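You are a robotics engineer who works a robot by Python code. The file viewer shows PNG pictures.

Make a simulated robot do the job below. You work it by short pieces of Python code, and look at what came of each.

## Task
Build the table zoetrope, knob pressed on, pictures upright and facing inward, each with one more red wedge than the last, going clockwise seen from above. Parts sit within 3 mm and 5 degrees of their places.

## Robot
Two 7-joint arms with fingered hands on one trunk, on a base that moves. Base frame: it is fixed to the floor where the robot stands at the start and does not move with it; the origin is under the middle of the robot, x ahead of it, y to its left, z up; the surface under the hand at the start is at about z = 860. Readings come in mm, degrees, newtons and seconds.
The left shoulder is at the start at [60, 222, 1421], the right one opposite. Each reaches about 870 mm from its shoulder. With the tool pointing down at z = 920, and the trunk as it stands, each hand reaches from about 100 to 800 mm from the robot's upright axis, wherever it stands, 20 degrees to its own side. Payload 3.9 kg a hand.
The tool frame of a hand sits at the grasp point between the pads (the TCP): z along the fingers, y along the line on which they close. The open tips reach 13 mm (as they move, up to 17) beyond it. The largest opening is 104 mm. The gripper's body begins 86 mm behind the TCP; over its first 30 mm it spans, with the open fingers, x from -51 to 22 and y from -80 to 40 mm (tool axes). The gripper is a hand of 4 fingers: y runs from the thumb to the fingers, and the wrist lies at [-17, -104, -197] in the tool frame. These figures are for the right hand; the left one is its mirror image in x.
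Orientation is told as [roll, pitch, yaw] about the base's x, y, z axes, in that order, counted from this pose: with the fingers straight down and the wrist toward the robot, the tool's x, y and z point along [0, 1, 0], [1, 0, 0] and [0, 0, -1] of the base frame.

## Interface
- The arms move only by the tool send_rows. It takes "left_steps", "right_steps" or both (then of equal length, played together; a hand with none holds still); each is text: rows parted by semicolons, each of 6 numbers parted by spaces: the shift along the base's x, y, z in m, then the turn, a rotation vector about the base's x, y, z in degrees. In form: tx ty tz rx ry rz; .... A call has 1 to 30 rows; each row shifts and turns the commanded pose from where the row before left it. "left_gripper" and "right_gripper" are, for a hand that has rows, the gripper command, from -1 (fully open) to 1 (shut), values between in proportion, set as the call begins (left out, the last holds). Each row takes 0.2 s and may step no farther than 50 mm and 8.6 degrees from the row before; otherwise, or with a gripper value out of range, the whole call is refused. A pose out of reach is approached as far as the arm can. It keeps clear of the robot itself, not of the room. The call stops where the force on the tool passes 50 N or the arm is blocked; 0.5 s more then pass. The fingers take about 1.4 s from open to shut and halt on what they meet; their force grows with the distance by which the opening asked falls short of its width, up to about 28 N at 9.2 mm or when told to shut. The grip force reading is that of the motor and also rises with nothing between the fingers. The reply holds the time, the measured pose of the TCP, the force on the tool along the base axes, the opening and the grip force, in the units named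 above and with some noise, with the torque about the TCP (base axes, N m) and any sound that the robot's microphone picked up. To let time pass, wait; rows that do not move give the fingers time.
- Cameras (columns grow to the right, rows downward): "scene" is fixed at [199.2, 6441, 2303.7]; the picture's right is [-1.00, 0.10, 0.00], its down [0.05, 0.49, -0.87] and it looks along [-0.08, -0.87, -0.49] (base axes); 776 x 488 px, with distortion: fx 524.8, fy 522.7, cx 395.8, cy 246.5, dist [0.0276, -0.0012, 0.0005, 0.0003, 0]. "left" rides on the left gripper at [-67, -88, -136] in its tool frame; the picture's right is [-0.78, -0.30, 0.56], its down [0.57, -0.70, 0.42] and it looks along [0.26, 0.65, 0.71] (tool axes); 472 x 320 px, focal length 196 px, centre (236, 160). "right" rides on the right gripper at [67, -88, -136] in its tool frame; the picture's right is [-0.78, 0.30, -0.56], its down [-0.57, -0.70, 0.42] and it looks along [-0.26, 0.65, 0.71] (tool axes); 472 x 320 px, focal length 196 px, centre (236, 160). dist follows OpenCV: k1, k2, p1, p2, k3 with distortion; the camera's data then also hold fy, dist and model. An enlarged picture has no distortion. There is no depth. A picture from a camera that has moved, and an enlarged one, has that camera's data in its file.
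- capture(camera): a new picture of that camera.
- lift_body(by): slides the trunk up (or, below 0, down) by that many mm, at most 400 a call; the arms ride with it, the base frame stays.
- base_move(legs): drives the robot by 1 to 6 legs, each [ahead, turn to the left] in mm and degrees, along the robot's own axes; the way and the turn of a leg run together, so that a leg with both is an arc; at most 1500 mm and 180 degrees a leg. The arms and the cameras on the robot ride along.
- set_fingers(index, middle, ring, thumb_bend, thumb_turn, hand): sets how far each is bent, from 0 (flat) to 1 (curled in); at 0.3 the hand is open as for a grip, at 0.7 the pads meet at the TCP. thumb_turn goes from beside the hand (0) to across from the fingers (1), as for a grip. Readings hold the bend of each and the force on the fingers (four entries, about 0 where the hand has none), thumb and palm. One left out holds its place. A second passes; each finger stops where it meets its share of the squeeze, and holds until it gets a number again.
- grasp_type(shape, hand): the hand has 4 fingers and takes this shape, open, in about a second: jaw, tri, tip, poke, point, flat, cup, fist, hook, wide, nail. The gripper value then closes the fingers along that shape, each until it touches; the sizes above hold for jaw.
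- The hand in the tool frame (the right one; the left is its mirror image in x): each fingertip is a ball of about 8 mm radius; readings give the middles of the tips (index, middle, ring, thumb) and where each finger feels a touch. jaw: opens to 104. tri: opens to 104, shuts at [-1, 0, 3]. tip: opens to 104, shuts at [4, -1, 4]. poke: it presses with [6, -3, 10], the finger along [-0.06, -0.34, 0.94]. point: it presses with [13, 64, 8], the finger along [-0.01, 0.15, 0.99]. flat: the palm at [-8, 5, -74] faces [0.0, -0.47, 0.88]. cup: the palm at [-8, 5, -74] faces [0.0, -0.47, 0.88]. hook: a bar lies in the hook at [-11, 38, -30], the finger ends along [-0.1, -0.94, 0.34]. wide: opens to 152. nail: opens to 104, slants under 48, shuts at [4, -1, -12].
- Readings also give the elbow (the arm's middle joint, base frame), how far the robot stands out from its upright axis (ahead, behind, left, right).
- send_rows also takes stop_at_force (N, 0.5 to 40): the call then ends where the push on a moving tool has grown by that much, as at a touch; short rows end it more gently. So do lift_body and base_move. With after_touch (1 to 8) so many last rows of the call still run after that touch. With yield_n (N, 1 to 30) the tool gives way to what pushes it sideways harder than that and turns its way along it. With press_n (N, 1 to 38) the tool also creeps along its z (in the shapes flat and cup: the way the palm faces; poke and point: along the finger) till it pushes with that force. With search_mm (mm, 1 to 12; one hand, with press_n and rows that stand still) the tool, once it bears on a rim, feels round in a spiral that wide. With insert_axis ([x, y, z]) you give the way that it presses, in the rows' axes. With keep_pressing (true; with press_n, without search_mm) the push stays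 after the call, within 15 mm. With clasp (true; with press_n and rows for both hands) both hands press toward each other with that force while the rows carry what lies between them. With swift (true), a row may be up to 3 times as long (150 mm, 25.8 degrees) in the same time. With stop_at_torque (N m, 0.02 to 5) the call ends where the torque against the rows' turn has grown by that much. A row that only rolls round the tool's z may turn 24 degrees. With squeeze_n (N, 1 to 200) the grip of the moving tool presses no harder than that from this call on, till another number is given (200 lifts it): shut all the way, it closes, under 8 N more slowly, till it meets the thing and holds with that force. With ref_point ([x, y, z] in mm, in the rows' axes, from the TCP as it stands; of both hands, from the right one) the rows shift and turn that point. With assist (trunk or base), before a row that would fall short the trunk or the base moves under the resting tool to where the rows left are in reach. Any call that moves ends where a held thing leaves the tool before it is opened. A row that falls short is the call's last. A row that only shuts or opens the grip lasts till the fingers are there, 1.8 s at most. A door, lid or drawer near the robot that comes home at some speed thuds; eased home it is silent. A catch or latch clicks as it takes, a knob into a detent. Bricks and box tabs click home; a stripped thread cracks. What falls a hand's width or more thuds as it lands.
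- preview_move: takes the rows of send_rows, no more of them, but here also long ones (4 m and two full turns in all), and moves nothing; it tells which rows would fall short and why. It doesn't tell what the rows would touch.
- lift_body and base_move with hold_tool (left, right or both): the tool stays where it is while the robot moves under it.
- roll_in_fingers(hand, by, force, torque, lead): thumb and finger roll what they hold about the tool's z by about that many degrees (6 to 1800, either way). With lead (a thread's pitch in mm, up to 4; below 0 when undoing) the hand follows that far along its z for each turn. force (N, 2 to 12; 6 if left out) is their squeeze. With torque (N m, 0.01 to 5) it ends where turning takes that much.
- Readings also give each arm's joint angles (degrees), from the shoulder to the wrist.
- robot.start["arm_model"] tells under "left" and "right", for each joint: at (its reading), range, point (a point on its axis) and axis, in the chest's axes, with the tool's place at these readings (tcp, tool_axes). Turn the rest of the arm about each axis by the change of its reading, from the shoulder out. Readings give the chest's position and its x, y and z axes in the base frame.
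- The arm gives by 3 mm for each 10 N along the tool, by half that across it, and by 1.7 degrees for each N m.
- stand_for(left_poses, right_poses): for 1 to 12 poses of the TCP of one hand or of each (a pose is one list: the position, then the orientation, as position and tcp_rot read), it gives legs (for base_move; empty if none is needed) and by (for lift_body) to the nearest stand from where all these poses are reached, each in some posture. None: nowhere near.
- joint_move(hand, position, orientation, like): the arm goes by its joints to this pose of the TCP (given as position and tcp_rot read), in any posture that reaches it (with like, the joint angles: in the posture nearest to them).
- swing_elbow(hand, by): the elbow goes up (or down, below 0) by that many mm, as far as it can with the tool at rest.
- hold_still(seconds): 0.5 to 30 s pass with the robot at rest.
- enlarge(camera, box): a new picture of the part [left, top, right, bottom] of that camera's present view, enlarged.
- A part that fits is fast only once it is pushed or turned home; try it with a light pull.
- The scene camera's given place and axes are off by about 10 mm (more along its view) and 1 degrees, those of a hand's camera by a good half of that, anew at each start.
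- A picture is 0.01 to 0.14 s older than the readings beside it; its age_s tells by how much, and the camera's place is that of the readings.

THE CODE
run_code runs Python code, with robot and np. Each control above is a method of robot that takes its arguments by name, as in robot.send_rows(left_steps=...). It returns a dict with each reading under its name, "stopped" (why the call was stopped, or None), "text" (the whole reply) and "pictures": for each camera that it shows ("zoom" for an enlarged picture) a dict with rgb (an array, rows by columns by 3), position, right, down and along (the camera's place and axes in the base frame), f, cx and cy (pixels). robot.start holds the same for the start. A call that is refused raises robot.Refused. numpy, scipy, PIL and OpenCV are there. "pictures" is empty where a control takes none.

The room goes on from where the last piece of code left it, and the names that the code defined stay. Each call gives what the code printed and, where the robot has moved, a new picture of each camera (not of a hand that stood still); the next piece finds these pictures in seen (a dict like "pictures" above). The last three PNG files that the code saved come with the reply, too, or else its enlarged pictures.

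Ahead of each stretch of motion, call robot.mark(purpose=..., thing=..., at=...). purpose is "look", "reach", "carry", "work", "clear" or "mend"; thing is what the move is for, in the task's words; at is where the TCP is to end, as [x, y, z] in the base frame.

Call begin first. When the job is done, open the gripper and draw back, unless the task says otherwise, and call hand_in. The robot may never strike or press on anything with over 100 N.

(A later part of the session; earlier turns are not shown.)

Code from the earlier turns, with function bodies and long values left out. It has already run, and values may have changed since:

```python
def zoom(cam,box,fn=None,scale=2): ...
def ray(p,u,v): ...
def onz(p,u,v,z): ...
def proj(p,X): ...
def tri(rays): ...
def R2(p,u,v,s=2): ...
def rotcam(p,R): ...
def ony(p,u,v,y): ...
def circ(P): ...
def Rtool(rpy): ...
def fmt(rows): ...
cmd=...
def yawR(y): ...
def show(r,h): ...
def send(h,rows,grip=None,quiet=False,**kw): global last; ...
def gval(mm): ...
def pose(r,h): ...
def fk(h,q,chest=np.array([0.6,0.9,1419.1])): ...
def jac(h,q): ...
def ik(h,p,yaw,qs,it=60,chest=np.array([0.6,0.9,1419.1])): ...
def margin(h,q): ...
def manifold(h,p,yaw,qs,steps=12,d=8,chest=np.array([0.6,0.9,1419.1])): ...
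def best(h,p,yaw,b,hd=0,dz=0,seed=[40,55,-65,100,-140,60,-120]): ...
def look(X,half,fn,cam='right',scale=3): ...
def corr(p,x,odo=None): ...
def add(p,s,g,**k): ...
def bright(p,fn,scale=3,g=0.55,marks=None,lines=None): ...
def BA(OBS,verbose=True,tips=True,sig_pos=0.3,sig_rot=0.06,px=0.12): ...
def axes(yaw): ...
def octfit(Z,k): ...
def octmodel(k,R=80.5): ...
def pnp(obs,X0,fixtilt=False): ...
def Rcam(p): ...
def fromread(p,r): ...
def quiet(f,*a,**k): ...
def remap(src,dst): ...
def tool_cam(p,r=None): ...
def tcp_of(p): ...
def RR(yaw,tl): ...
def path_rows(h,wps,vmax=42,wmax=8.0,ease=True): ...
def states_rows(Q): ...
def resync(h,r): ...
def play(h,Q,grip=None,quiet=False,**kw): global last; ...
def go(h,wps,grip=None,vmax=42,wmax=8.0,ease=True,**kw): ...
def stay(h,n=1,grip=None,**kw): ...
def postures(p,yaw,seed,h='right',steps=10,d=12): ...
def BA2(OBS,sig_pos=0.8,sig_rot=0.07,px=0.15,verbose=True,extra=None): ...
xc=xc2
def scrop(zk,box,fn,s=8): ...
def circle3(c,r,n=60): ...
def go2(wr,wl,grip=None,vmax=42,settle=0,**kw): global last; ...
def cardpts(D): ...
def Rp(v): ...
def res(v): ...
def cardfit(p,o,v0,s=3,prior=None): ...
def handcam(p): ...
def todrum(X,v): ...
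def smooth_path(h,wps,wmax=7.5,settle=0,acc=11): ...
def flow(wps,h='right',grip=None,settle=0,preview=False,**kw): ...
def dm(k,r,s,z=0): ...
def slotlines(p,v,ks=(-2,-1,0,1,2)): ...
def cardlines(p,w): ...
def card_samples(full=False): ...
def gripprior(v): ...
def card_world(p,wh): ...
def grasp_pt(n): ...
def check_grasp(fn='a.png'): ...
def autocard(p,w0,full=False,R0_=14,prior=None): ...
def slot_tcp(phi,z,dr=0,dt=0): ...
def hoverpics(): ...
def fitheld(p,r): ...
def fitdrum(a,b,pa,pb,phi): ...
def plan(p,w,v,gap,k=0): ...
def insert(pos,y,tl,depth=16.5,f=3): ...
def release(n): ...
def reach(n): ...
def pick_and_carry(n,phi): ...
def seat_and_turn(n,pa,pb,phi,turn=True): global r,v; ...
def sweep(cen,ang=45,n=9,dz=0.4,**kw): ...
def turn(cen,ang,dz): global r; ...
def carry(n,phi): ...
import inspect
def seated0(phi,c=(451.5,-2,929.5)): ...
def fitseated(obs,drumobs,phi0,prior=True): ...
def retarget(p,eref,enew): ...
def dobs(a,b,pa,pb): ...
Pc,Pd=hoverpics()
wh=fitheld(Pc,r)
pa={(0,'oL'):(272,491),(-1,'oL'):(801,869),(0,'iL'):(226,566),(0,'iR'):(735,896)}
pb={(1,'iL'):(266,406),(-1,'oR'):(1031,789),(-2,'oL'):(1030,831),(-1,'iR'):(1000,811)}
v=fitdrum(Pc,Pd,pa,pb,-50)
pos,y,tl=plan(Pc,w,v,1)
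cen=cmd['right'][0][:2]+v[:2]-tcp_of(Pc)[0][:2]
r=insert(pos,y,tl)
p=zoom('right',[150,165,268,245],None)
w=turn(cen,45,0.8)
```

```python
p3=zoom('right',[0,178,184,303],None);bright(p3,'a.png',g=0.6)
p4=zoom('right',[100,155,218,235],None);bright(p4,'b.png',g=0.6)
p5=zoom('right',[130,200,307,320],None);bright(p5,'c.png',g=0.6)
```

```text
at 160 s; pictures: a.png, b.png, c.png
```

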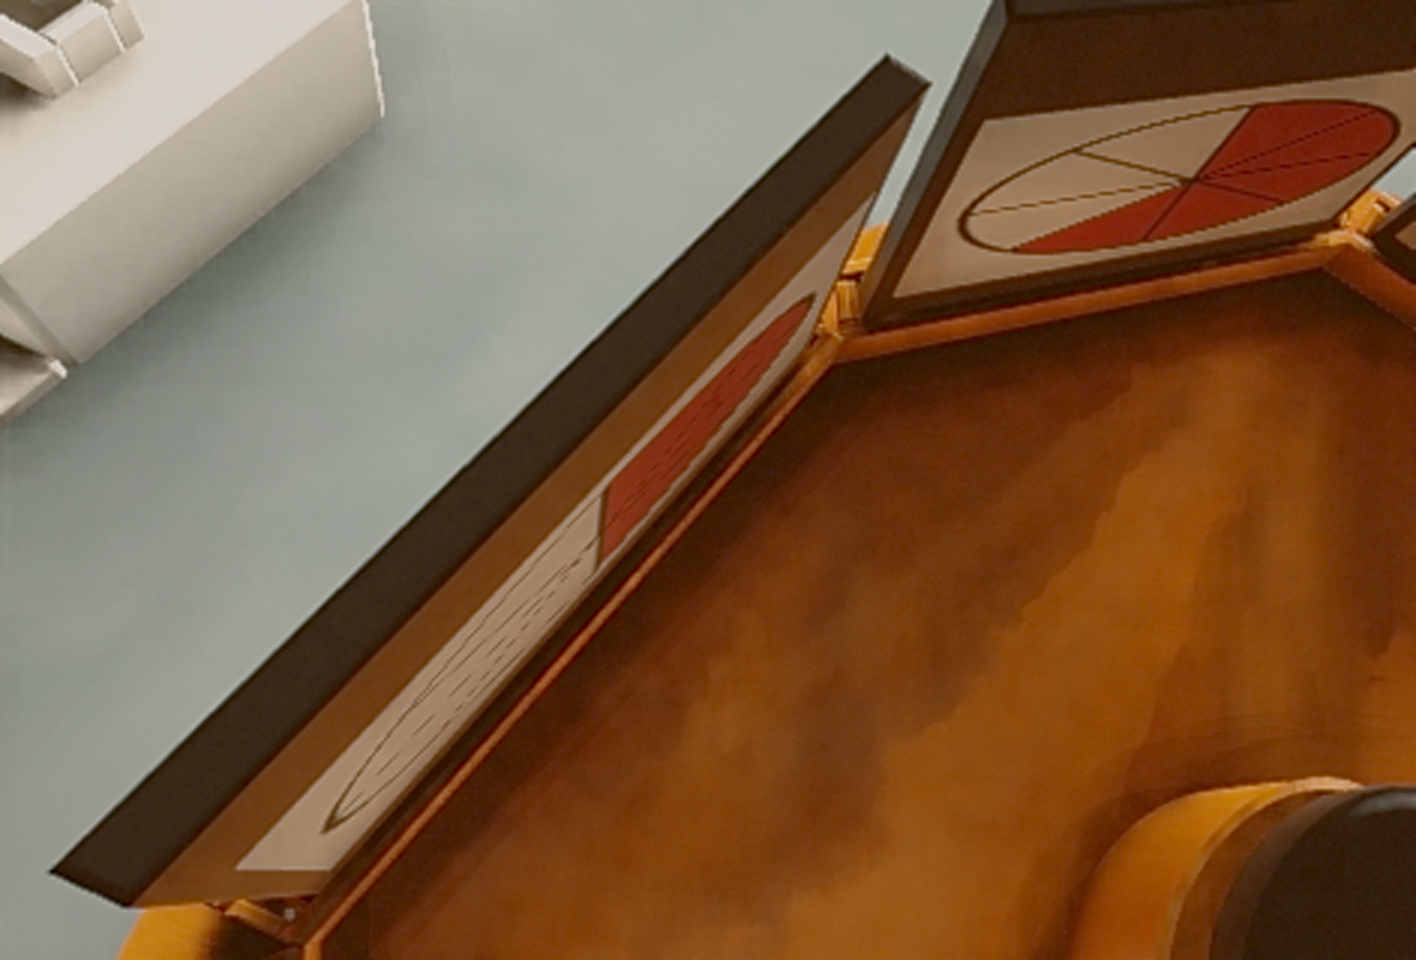

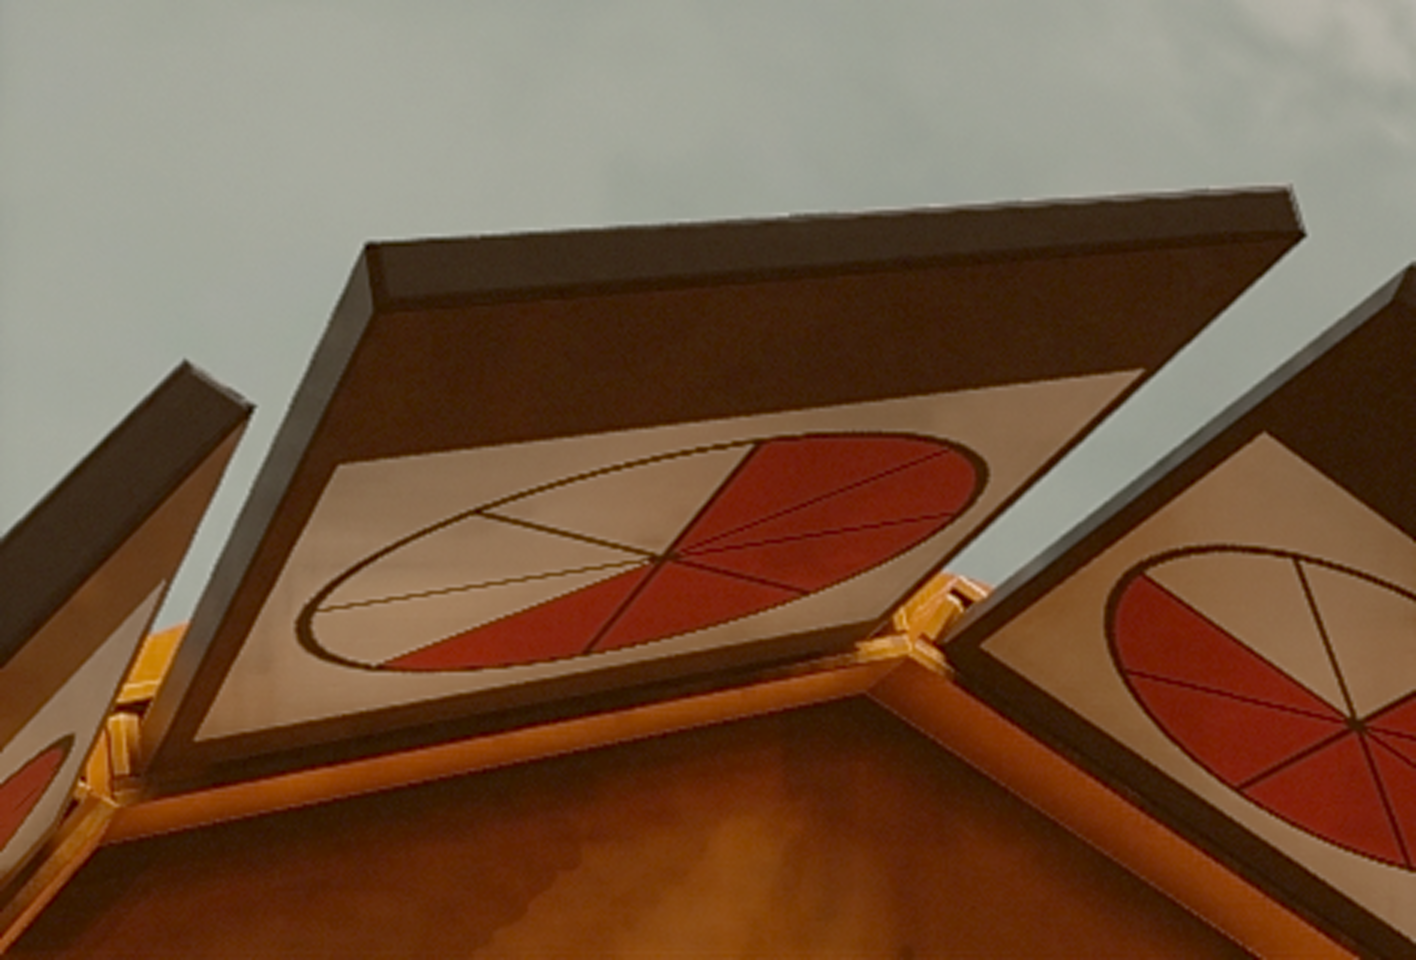

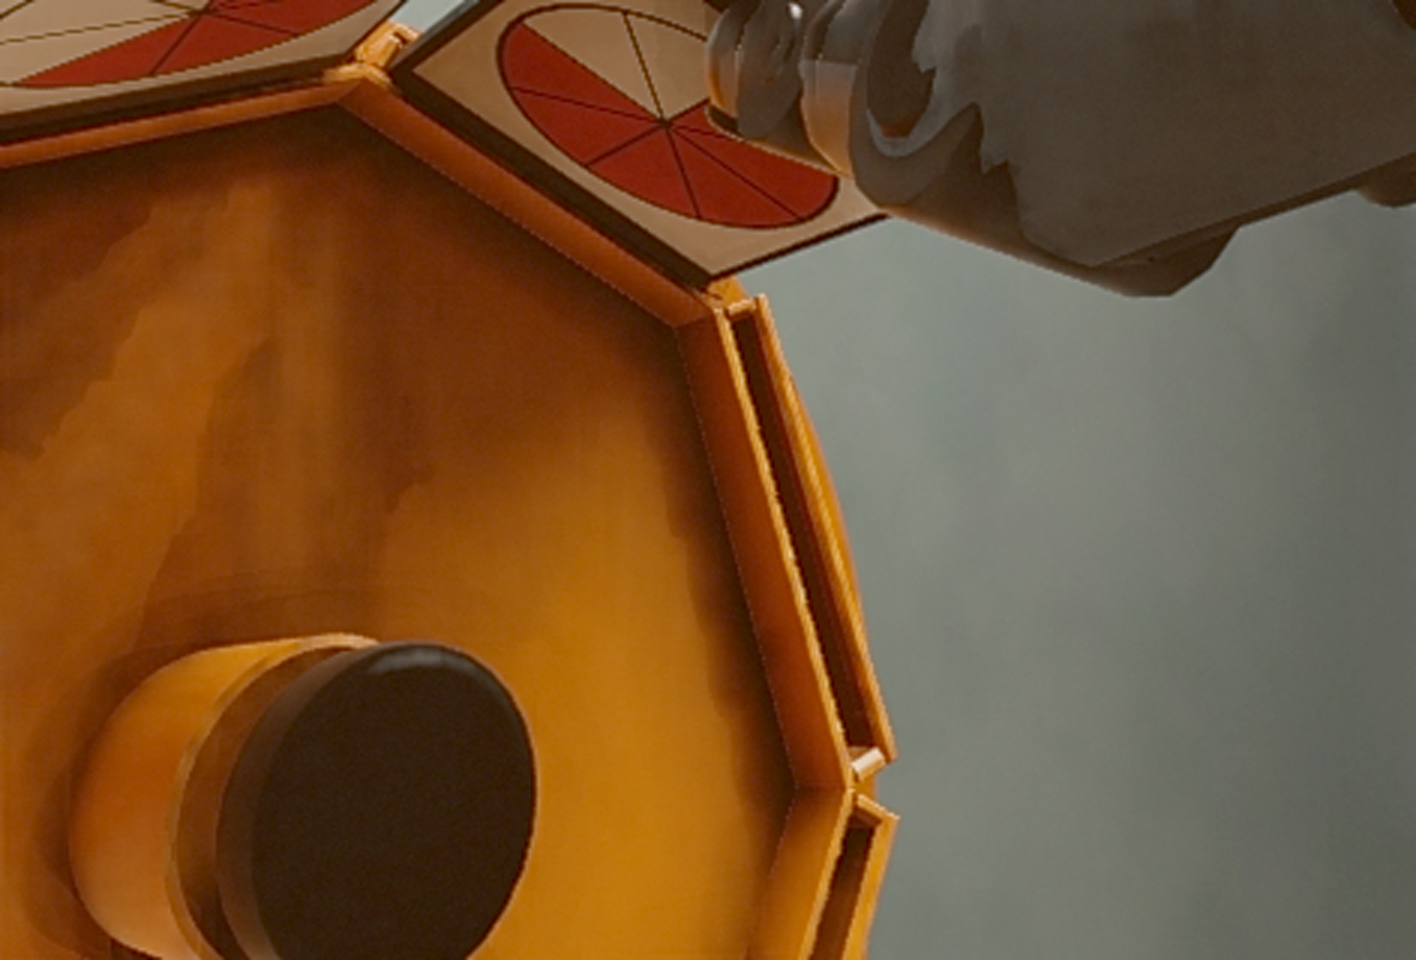

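```python
obs=[(p4,1,n,uv) for n,uv in dict(tbl=(365,243),tfl=(374,313),tbr=(1291,185),tfr=(1306,236),pTL=(338,465),pTR=(1144,368),pBL=(193,742),pBR=(879,620),c=(666,558),ct=(758,443),cb=(587,652),cl=(311,611),cr=(955,513)).items()]
obs+=[(p3,2,n,uv) for n,uv in dict(tbr=(888,53),tfr=(931,85),tbl=(49,873),tfl=(128,906),pTR=(877,190),pTL=(236,869),pBL=(330,871),ct=(604,488),cb=(600,566)).items()]
dob=[(p3,2,'iL',(312,944)),(p4,1,'iL',(118,804)),(p4,0,'iL',(908,648)),(p5,0,'iR',(717,310)),(p5,-1,'oL',(764,294)),(p5,-1,'oR',(896,759)),(p5,-2,'oL',(898,818)),(p5,-1,'iR',(850,789))]
vv=fitseated(obs,dob,-5)
```

```text
drum [453.03  -3.24 927.04  -1.4   -0.23  -6.54] max res 0.5177064638387918
slot 1 bottom radial,tang, lean out, yaw [ 0.19 -0.    1.56 -0.05] dz 1.63
slot 2 bottom radial,tang, lean out, yaw [ 0.26 -0.51  0.14 -0.08] dz 2.09
at 160 s; pictures: none, as the robot has not moved
```

```python
release(6)
wps=reach(7); flow(wps,preview=True)
r=flow(wps); wh=check_grasp()
```

```text
opened 27.9 [-0.3, 0.4, -0.1] [529.2, -7.0, 999.5] [ 528.43   -5.66 1000.67]
18 rows every row is in reach
t 166.1 stopped None
  position [416.7, 263.1, 952.8]
  tcp_rot [-0.1, 0.4, -4.8]
  force [-0.3, -0.4, -0.3]
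  ft_torque [0.0, 0.0, 0.01]
  opening 28.0
  grip_force 0.0
  finger forces [0.0, 0.0, 0.0, 0.0, 0.0, 0.1]
  fingertips [[8.2, 23.3, 3.9], [-11.1, 22.6, 3.5], [-30.5, -6.7, -54.6], [0.0, -24.2, 2.5]]
  joint angles [76.4, 24.1, -96.2, 109.6, -144.4, 84.7, -64.4]
  elbow [402.1, -39.5, 1304.0]
  ["right joints allow a turn about the tool's z of: [310.0, -160.0]", 'stops so far: 1']
card in hand [-2.53 -1.79  9.44  0.14 -0.4  -0.13] (62, 60, 0.08, np.float64(0.08))
at 166 s; pictures: scene, right, a.png
```

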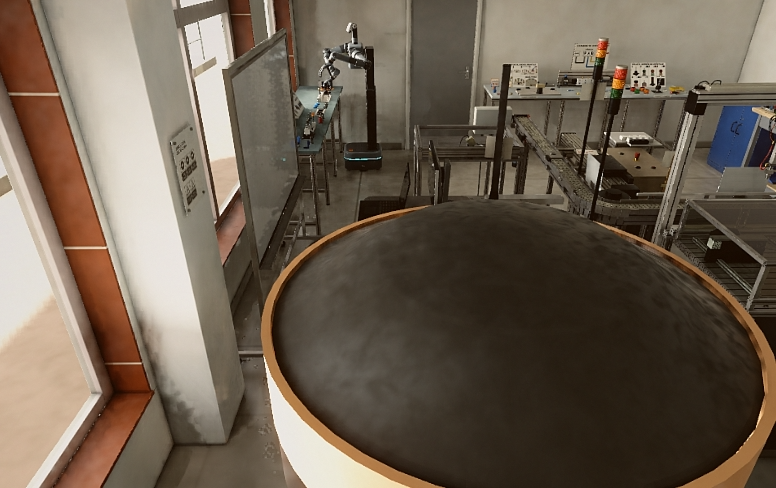

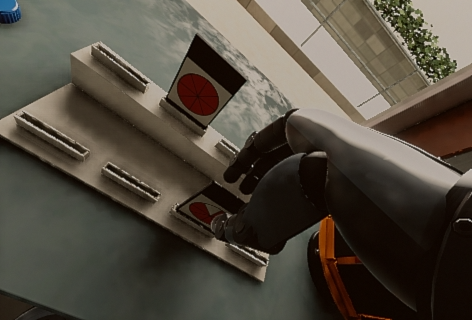

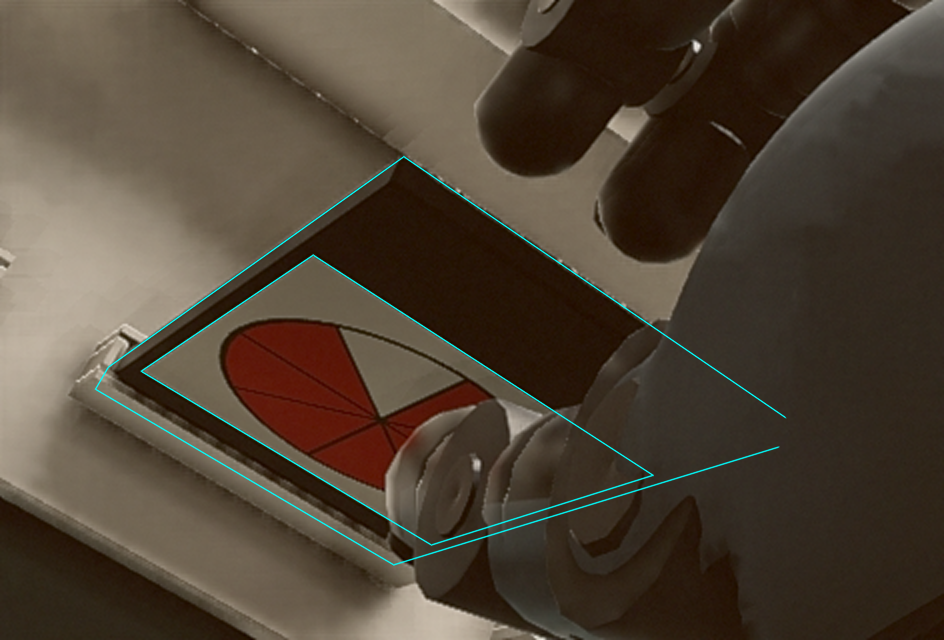

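```python
r=pick_and_carry(7,-51); Pa,Pb=hoverpics(); wh=fitheld(Pa,r)
```

```text
[5.5, 2.6, 0.0, 0.1, 8.2, 0.0] [[6.8, 1.0, 3.3], [-10.3, 0.2, 3.3], None, [-0.4, -3.6, 2.8]]
22 rows every row is in reach
t 172.5 stopped None
  position [505.4, -67.2, 1028.6]
  tcp_rot [-0.2, -2.9, -51.6]
  force [-0.3, -0.2, -0.5]
  ft_torque [-0.01, -0.04, 0.02]
  opening 0.0
  grip_force 11.4
  finger forces [7.4, 4.6, 0.0, 0.0, 12.0, 0.0]
  fingertips [[7.4, 6.6, 3.9], [-10.1, 7.8, 3.4], [-29.5, -5.3, -64.3], [-0.2, -8.4, 3.5]]
  joint angles [71.8, 77.5, -88.5, 120.8, -133.7, 84.5, -61.2]
  elbow [278.3, -250.4, 1386.6]
  ["right joints allow a turn about the tool's z of: [270.0, -70.0]", 'stops so far: 1']
tcp [ 505.28  -66.94 1029.23] cmd [ 502.59  -66.25 1030.  ]
in hand [ 0.17 -1.6  10.11 -0.6   2.42  0.07] (74, 74, 0.08, np.float64(0.08)) grip level -0.41 tips -0.6
at 172 s; pictures: scene, right, a.png, b.png
```

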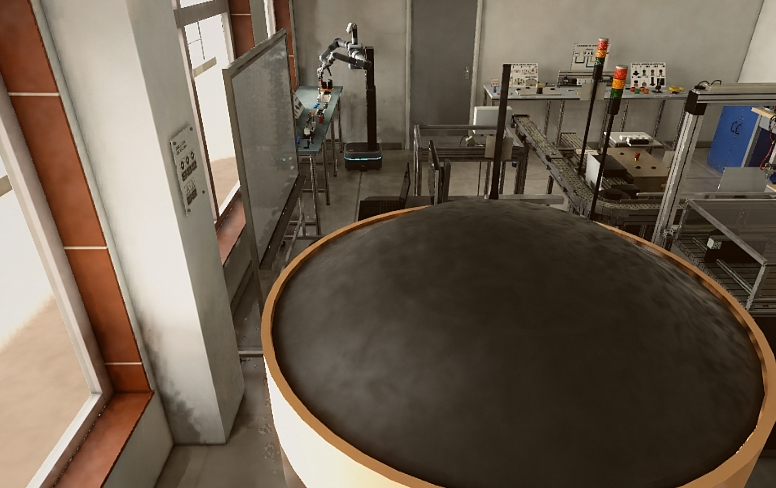

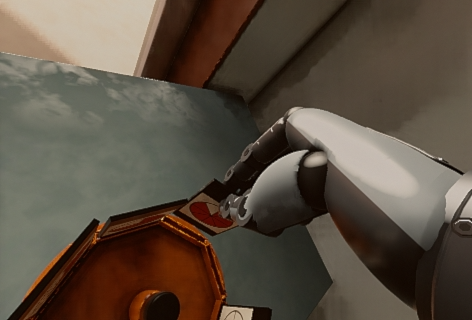

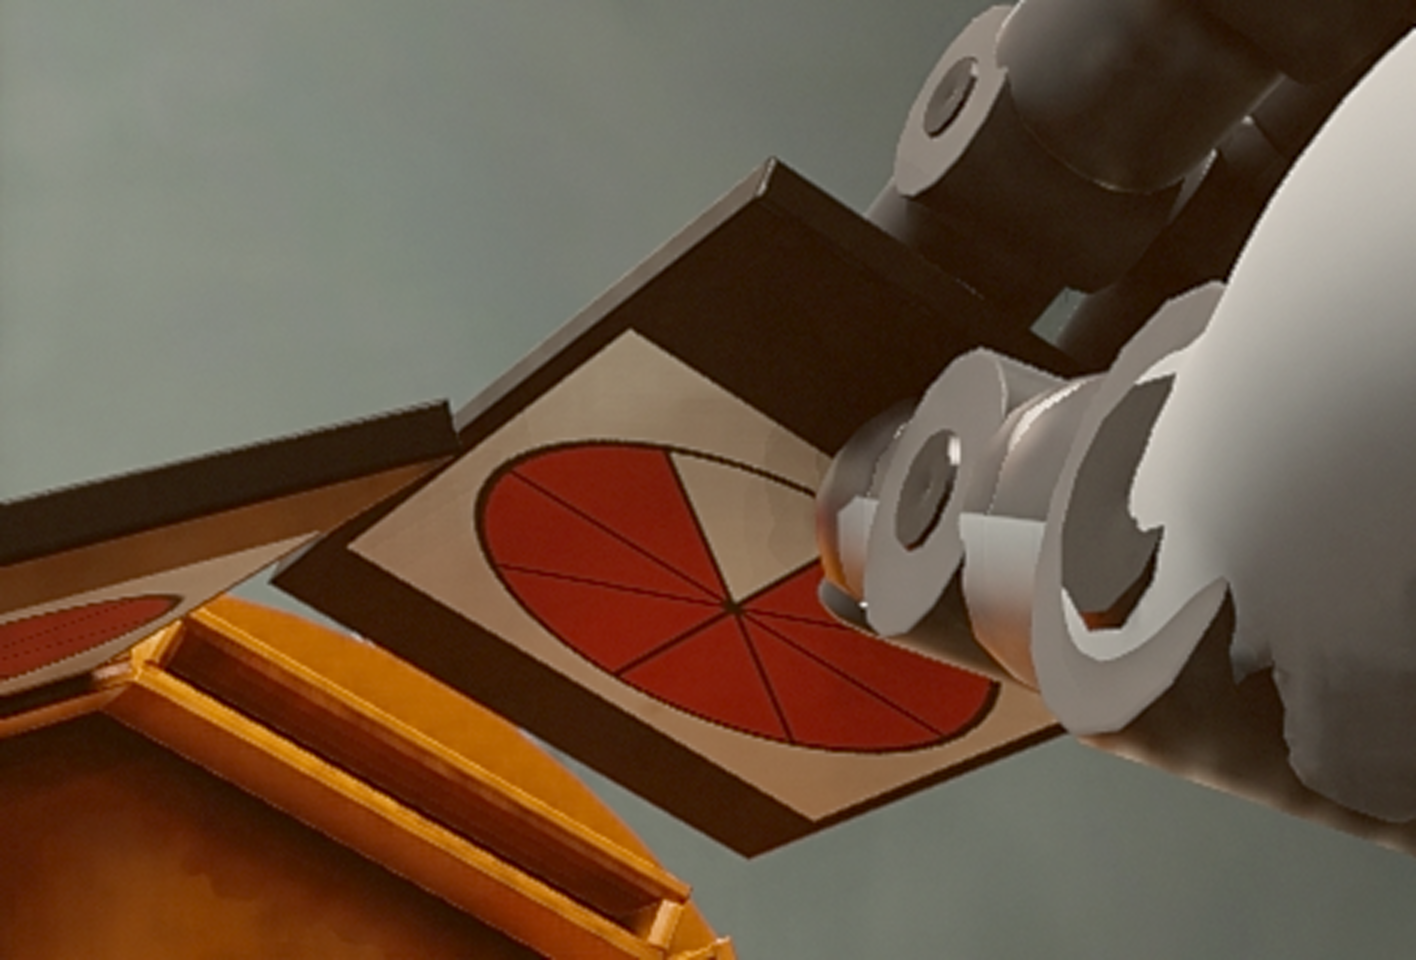

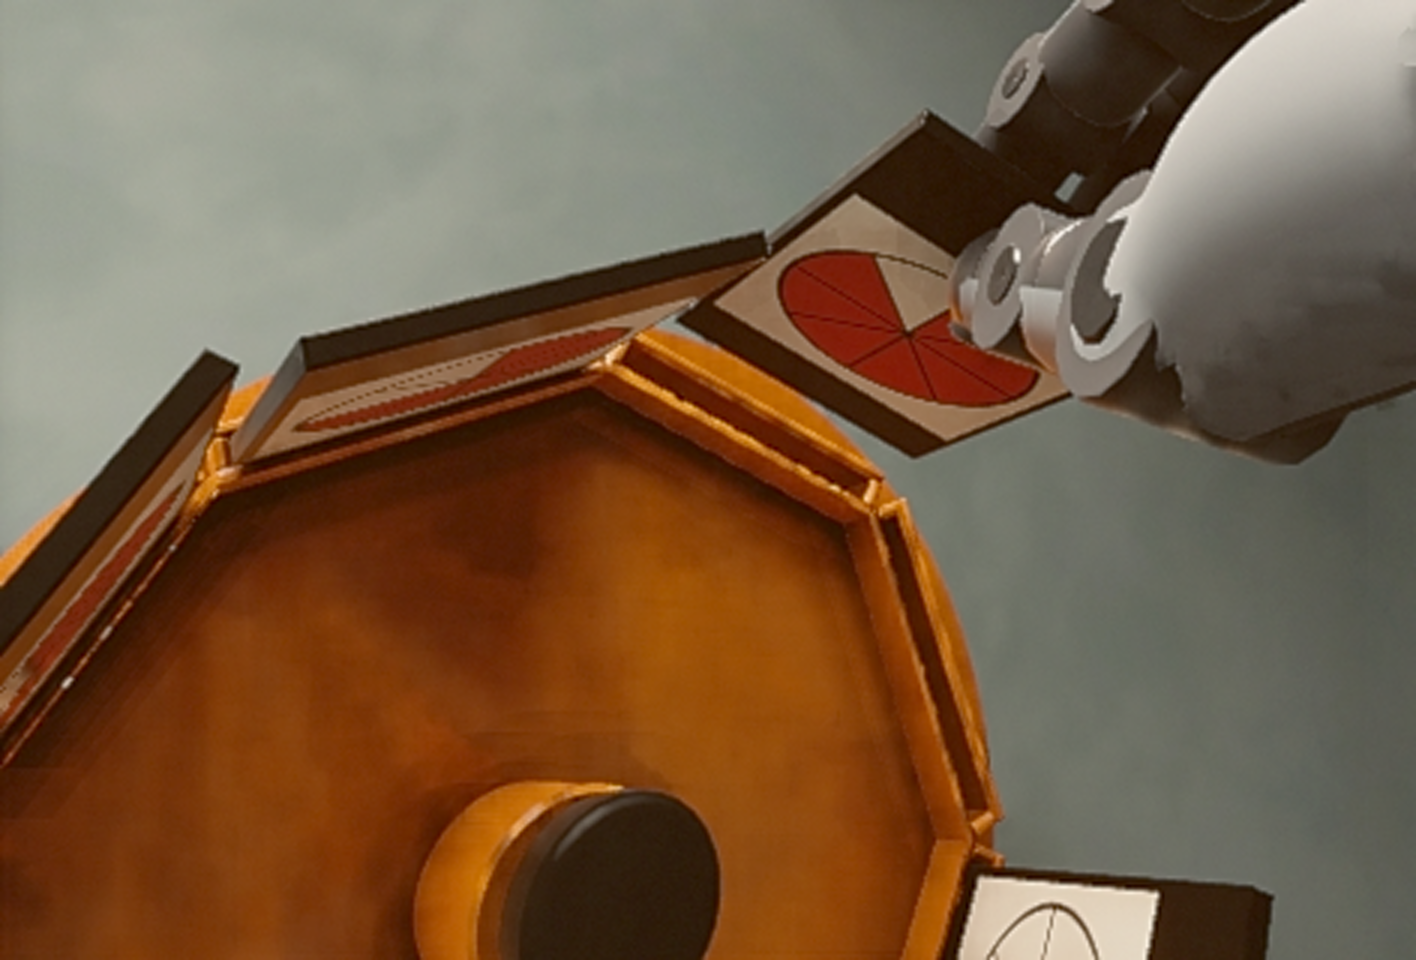

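```python
pa={(0,'oR'):(692,891),(-1,'oL'):(729,937),(0,'iL'):(136,672)};pb={(1,'iL'):(213,482),(0,'iR'):(873,511),(-1,'oR'):(1002,817),(-1,'iR'):(972,842),(0,'oL'):(638,332)}
v=fitdrum(Pa,Pb,pa,pb,-51)
w=card_world(Pa,wh); pos,y,tl=plan(Pa,w,v,4); print(pos,y,tl)
p3=zoom('right',[0,195,184,320],None);bright(p3,'a.png',g=0.6)
p4=zoom('right',[85,175,203,255],None);bright(p4,'b.png',g=0.6)
p5=zoom('right',[130,200,307,320],None);bright(p5,'c.png',g=0.6)
```

```text
drum [452.01  -2.05 931.28  -0.39  -0.99 -51.31] max res px 0.96
bottom-slot (radial,tang,z) [ 6.45 -1.86 13.13] lean [-0.81 -0.45 -0.22] move [-3.09  4.95 -9.1 ]
[ 499.51  -61.3  1020.9 ] -51.323466709716634 [-1.47 -2.24]
at 172 s; pictures: a.png, b.png, c.png
```

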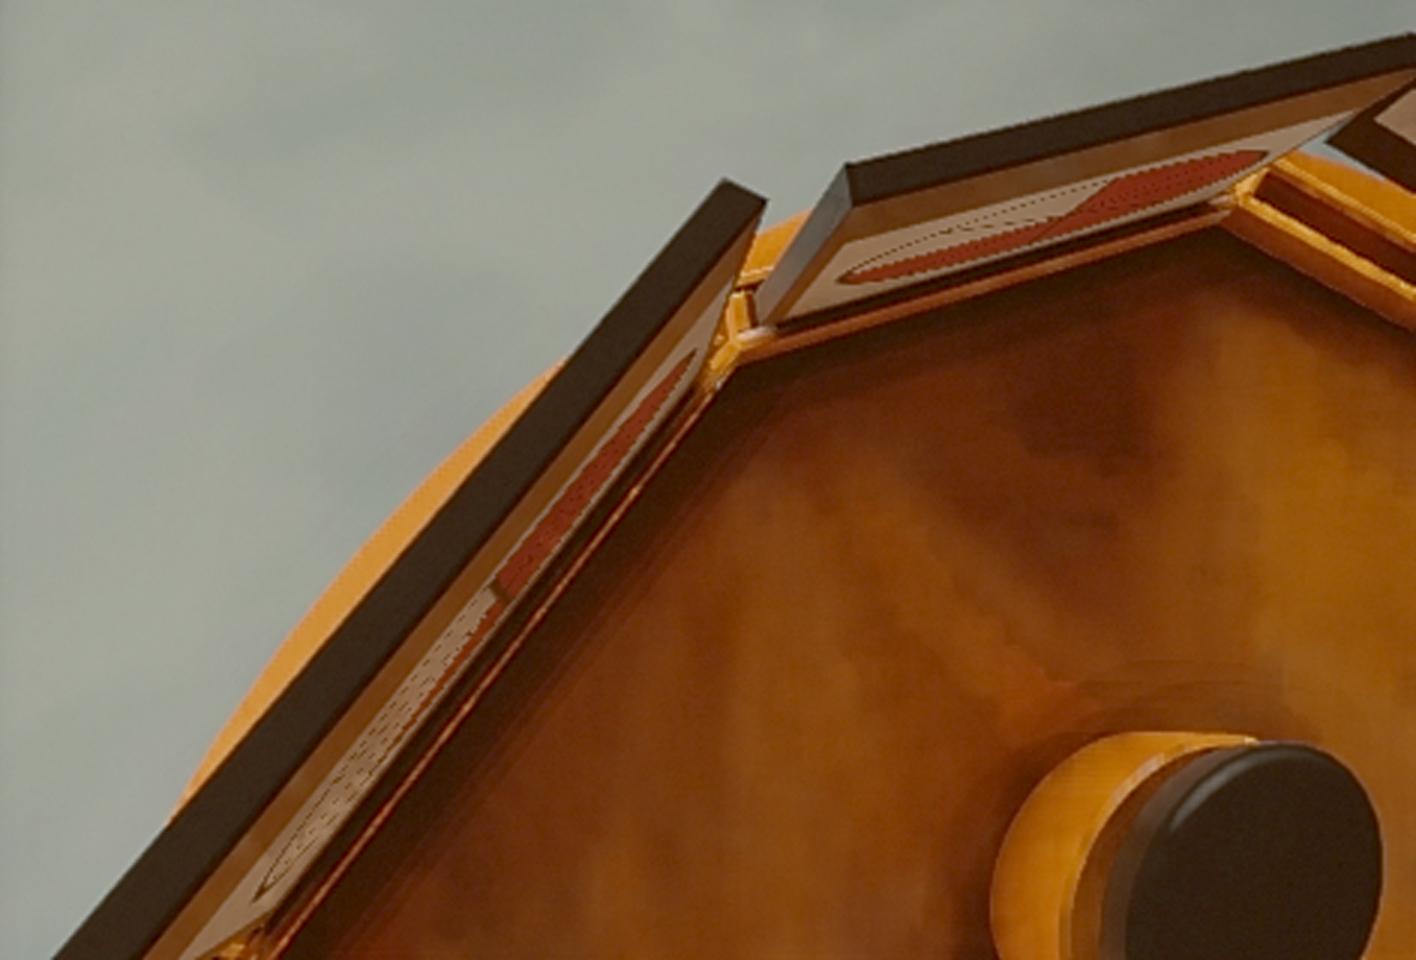

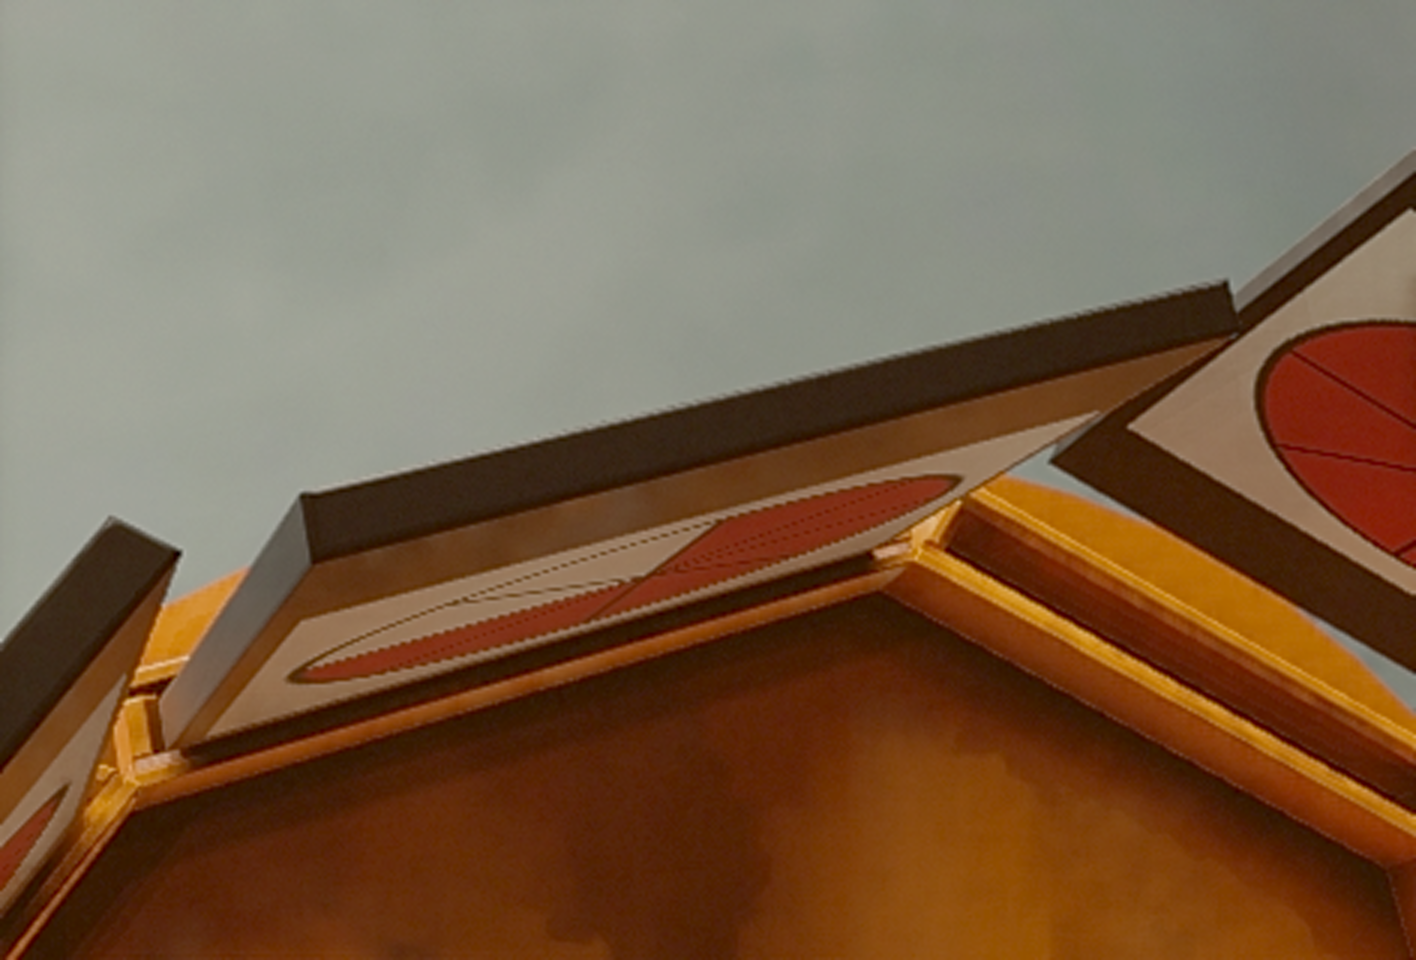

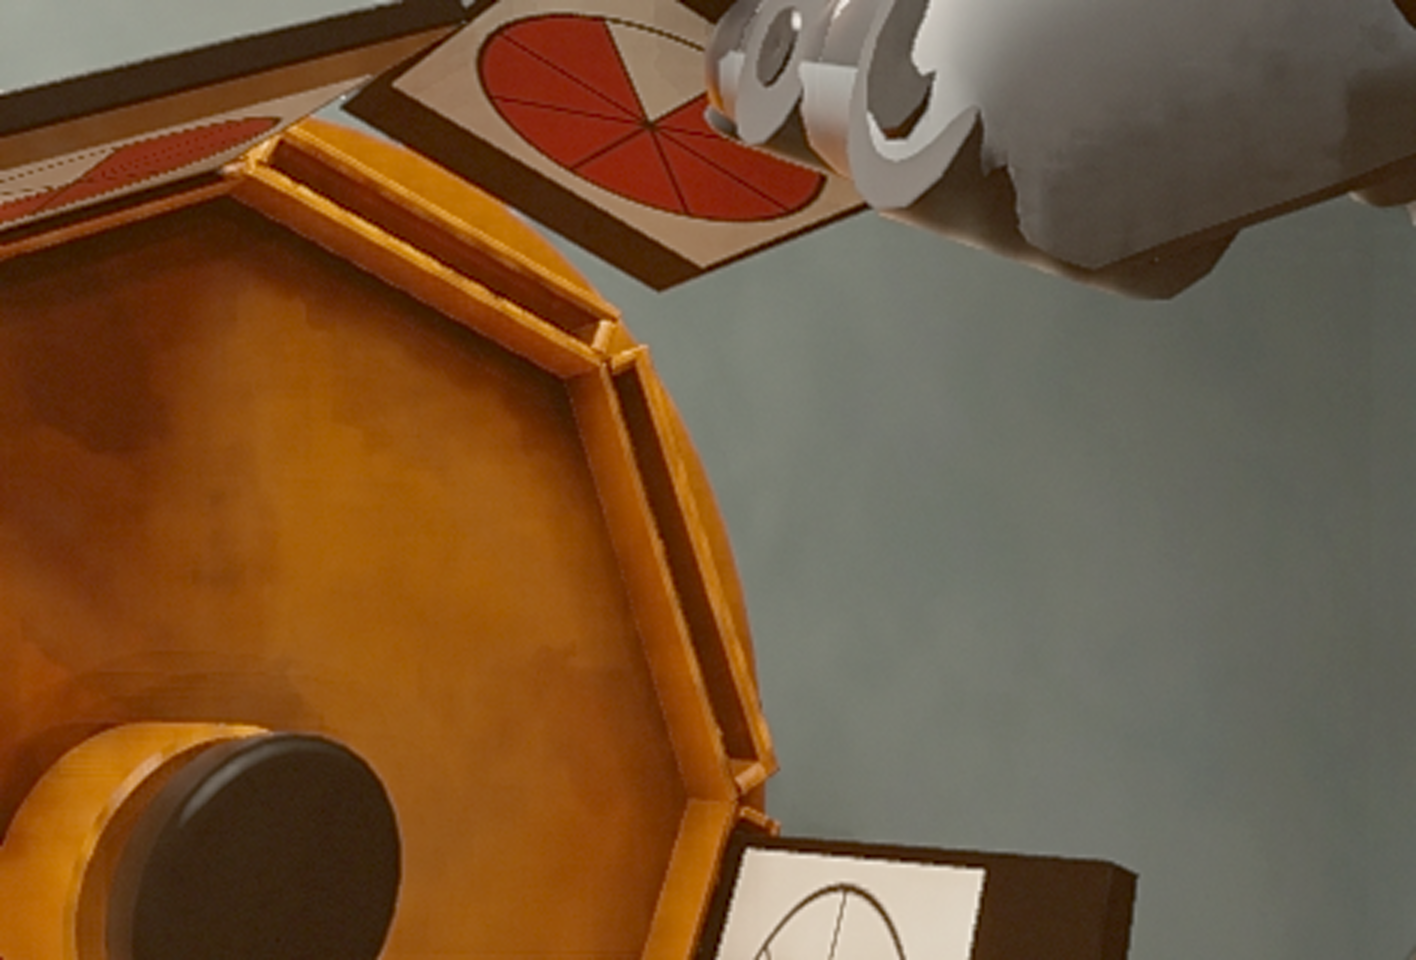

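```python
src=inspect.getsource(fitseated).replace('def fitseated(obs,drumobs,phi0,prior=True)','def fitseated(obs,drumobs,phi0,ts=1.5)').replace('v[3:5]/0.4','v[3:5]/ts')
exec(src)
obs=[(p4,1,n,uv) for n,uv in dict(tbl=(301,494),tfl=(311,566),tbr=(1228,280),tfr=(1241,330),pTL=(301,621),pTR=(1096,411),pBL=(206,738),c=(648,577),ct=(726,518),cb=(596,615)).items()]
obs+=[(p3,2,n,uv) for n,uv in dict(tbr=(724,177),tfr=(770,201),ct=(495,582),cb=(507,601)).items()]
obs+=[(p5,-2,n,uv) for n,uv in dict(tbl=(1138,874),tfl=(1110,862),pTL=(985,868),pBL=(744,847)).items()]
dob=[(p3,2,'iL',(268,955)),(p4,1,'iL',(136,785)),(p4,0,'iL',(915,558)),(p5,0,'iR',(605,365)),(p5,0,'oR',(620,318)),(p5,-1,'oL',(647,344)),(p5,-1,'oR',(779,769)),(p5,-1,'iR',(736,799))]
vv=fitseated(obs,dob,-51)
```

```text
drum [452.39  -2.96 927.7   -1.72   0.24 -51.73] max res 0.7410194428307566
slot -2 bottom radial,tang, lean out, yaw [ 0.14 -0.38 -2.08  0.06] dz 0.73
slot 1 bottom radial,tang, lean out, yaw [ 0.37  0.11 -3.4   0.12] dz 2.73
slot 2 bottom radial,tang, lean out, yaw [ 0.87  0.41 -1.32  1.34] dz 3.01
at 172 s; pictures: none, as the robot has not moved
```

```python
r=flow([(pos,y,tl,6)],settle=1,quiet=True); Pc,Pd=hoverpics(); wh=fitheld(Pc,r)
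```

```text
tcp [ 500.61  -60.9  1021.8 ] cmd [ 499.51  -61.3  1020.9 ]
in hand [ 0.17 -1.83 10.12 -0.56  2.44  0.47] (74, 74, 0.08, np.float64(0.09)) grip level -0.42 tips -0.6
at 174 s; pictures: scene, right, a.png, b.png
```

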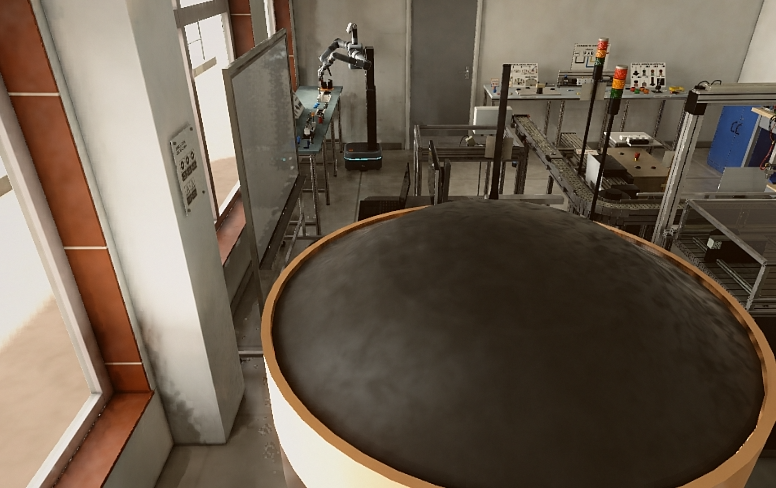

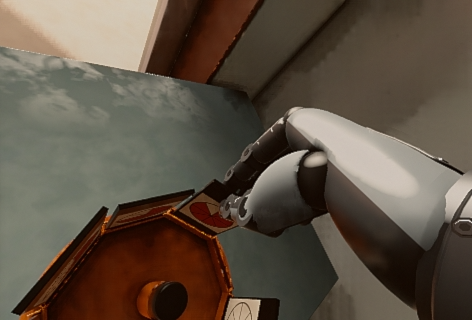

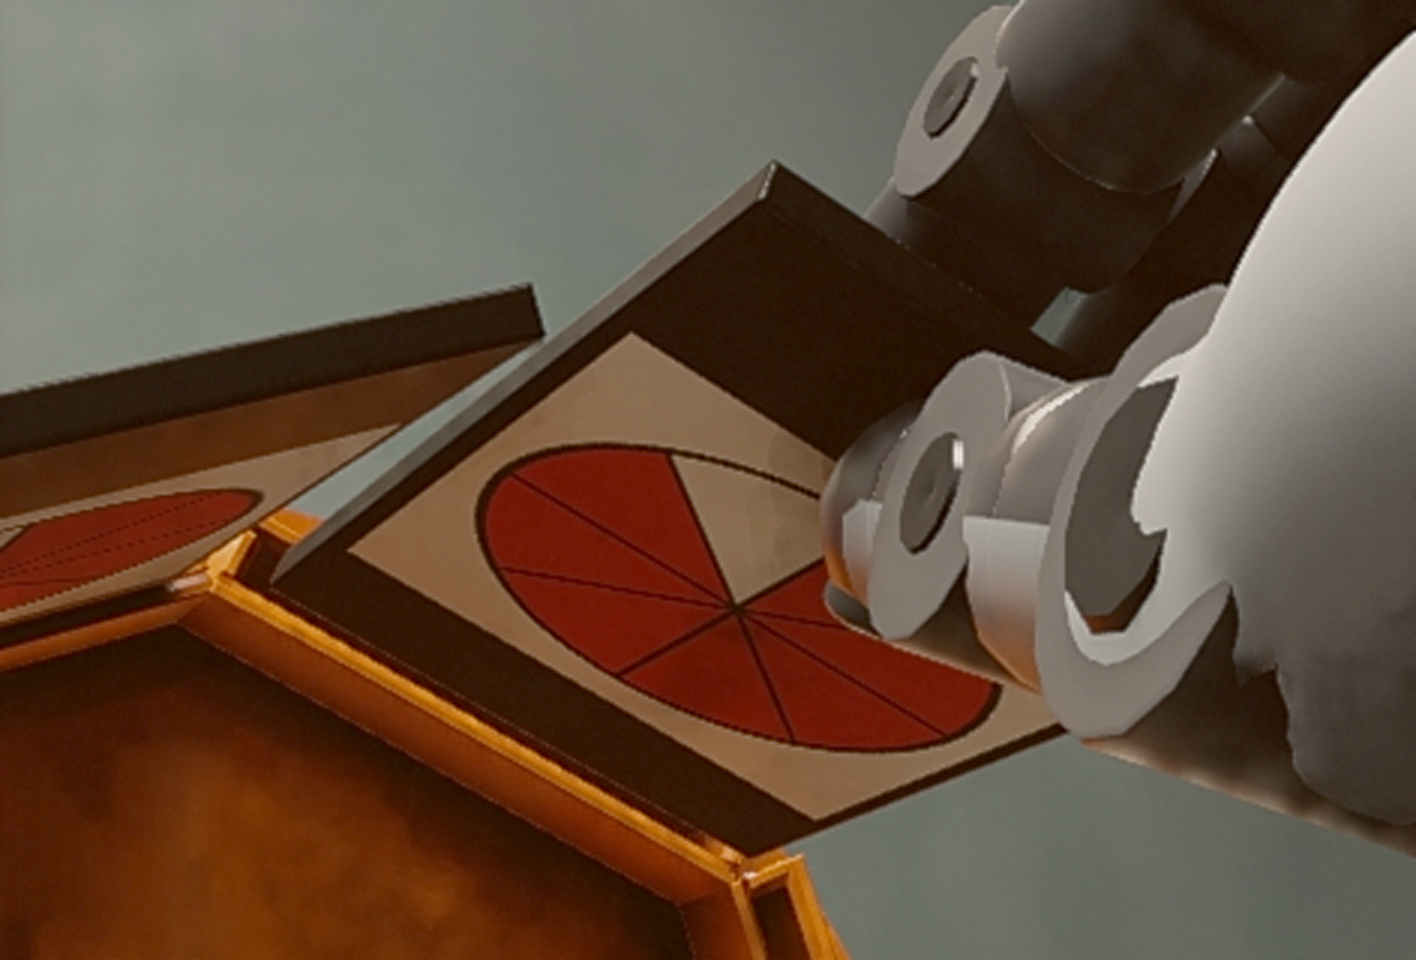

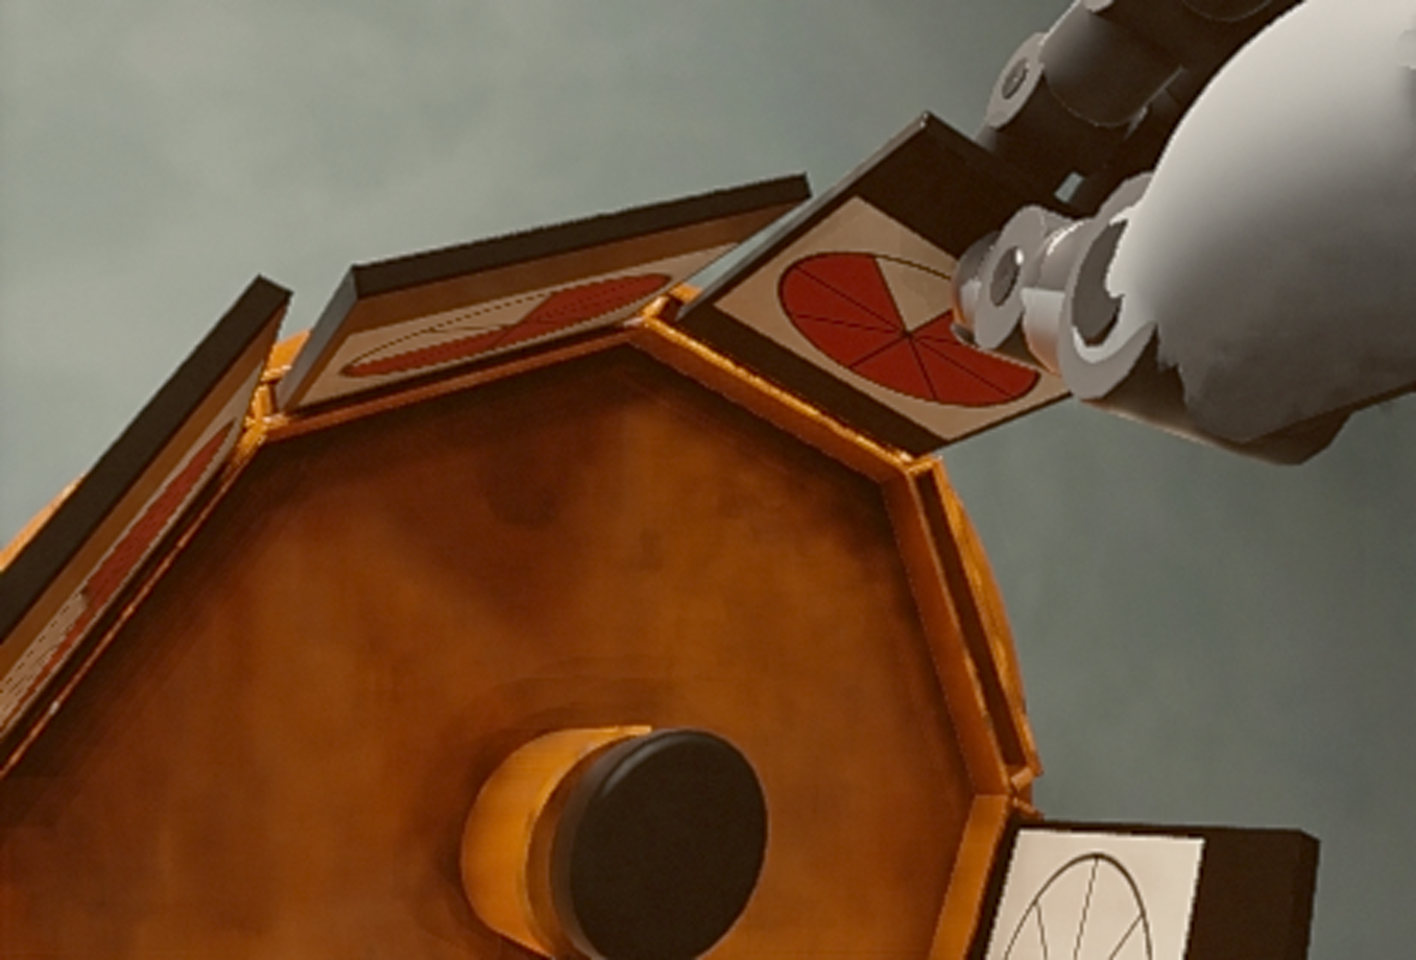

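```python
pa={(-1,'oL'):(803,855),(0,'iL'):(212,585),(0,'iR'):(738,881)};pb={(1,'iL'):(264,431),(-1,'oR'):(1042,772),(-2,'oL'):(1042,812),(-1,'iR'):(1011,794)}
v=fitdrum(Pc,Pd,pa,pb,-51)
w=card_world(Pc,wh); pos,y,tl=plan(Pc,w,v,1); cen=cmd['right'][0][:2]+v[:2]-tcp_of(Pc)[0][:2]
print(pos,y,tl,cen)
q=corr(Pc,xc);bright(Pc,'a.png',g=0.7,lines=cardlines(q,w)+[proj(q,[Rp(v)@dm(0,*m)+v[:3] for m in((74,30.6),(74,-30.6),(82.3,-30.5),(82.3,30.5),(74,30.6))])])
```

```text
drum [451.79  -1.55 930.57  -0.57  -0.76 -51.22] max res px 0.35
bottom-slot (radial,tang,z) [-1.65 -1.1   6.39] lean [-0.04  0.23  0.12] move [ 1.64 -0.38 -5.38]
[ 501.15  -61.68 1015.52] -51.46160630820498 [-1.62 -2.41] [450.68  -1.95]
at 174 s; pictures: a.png
```

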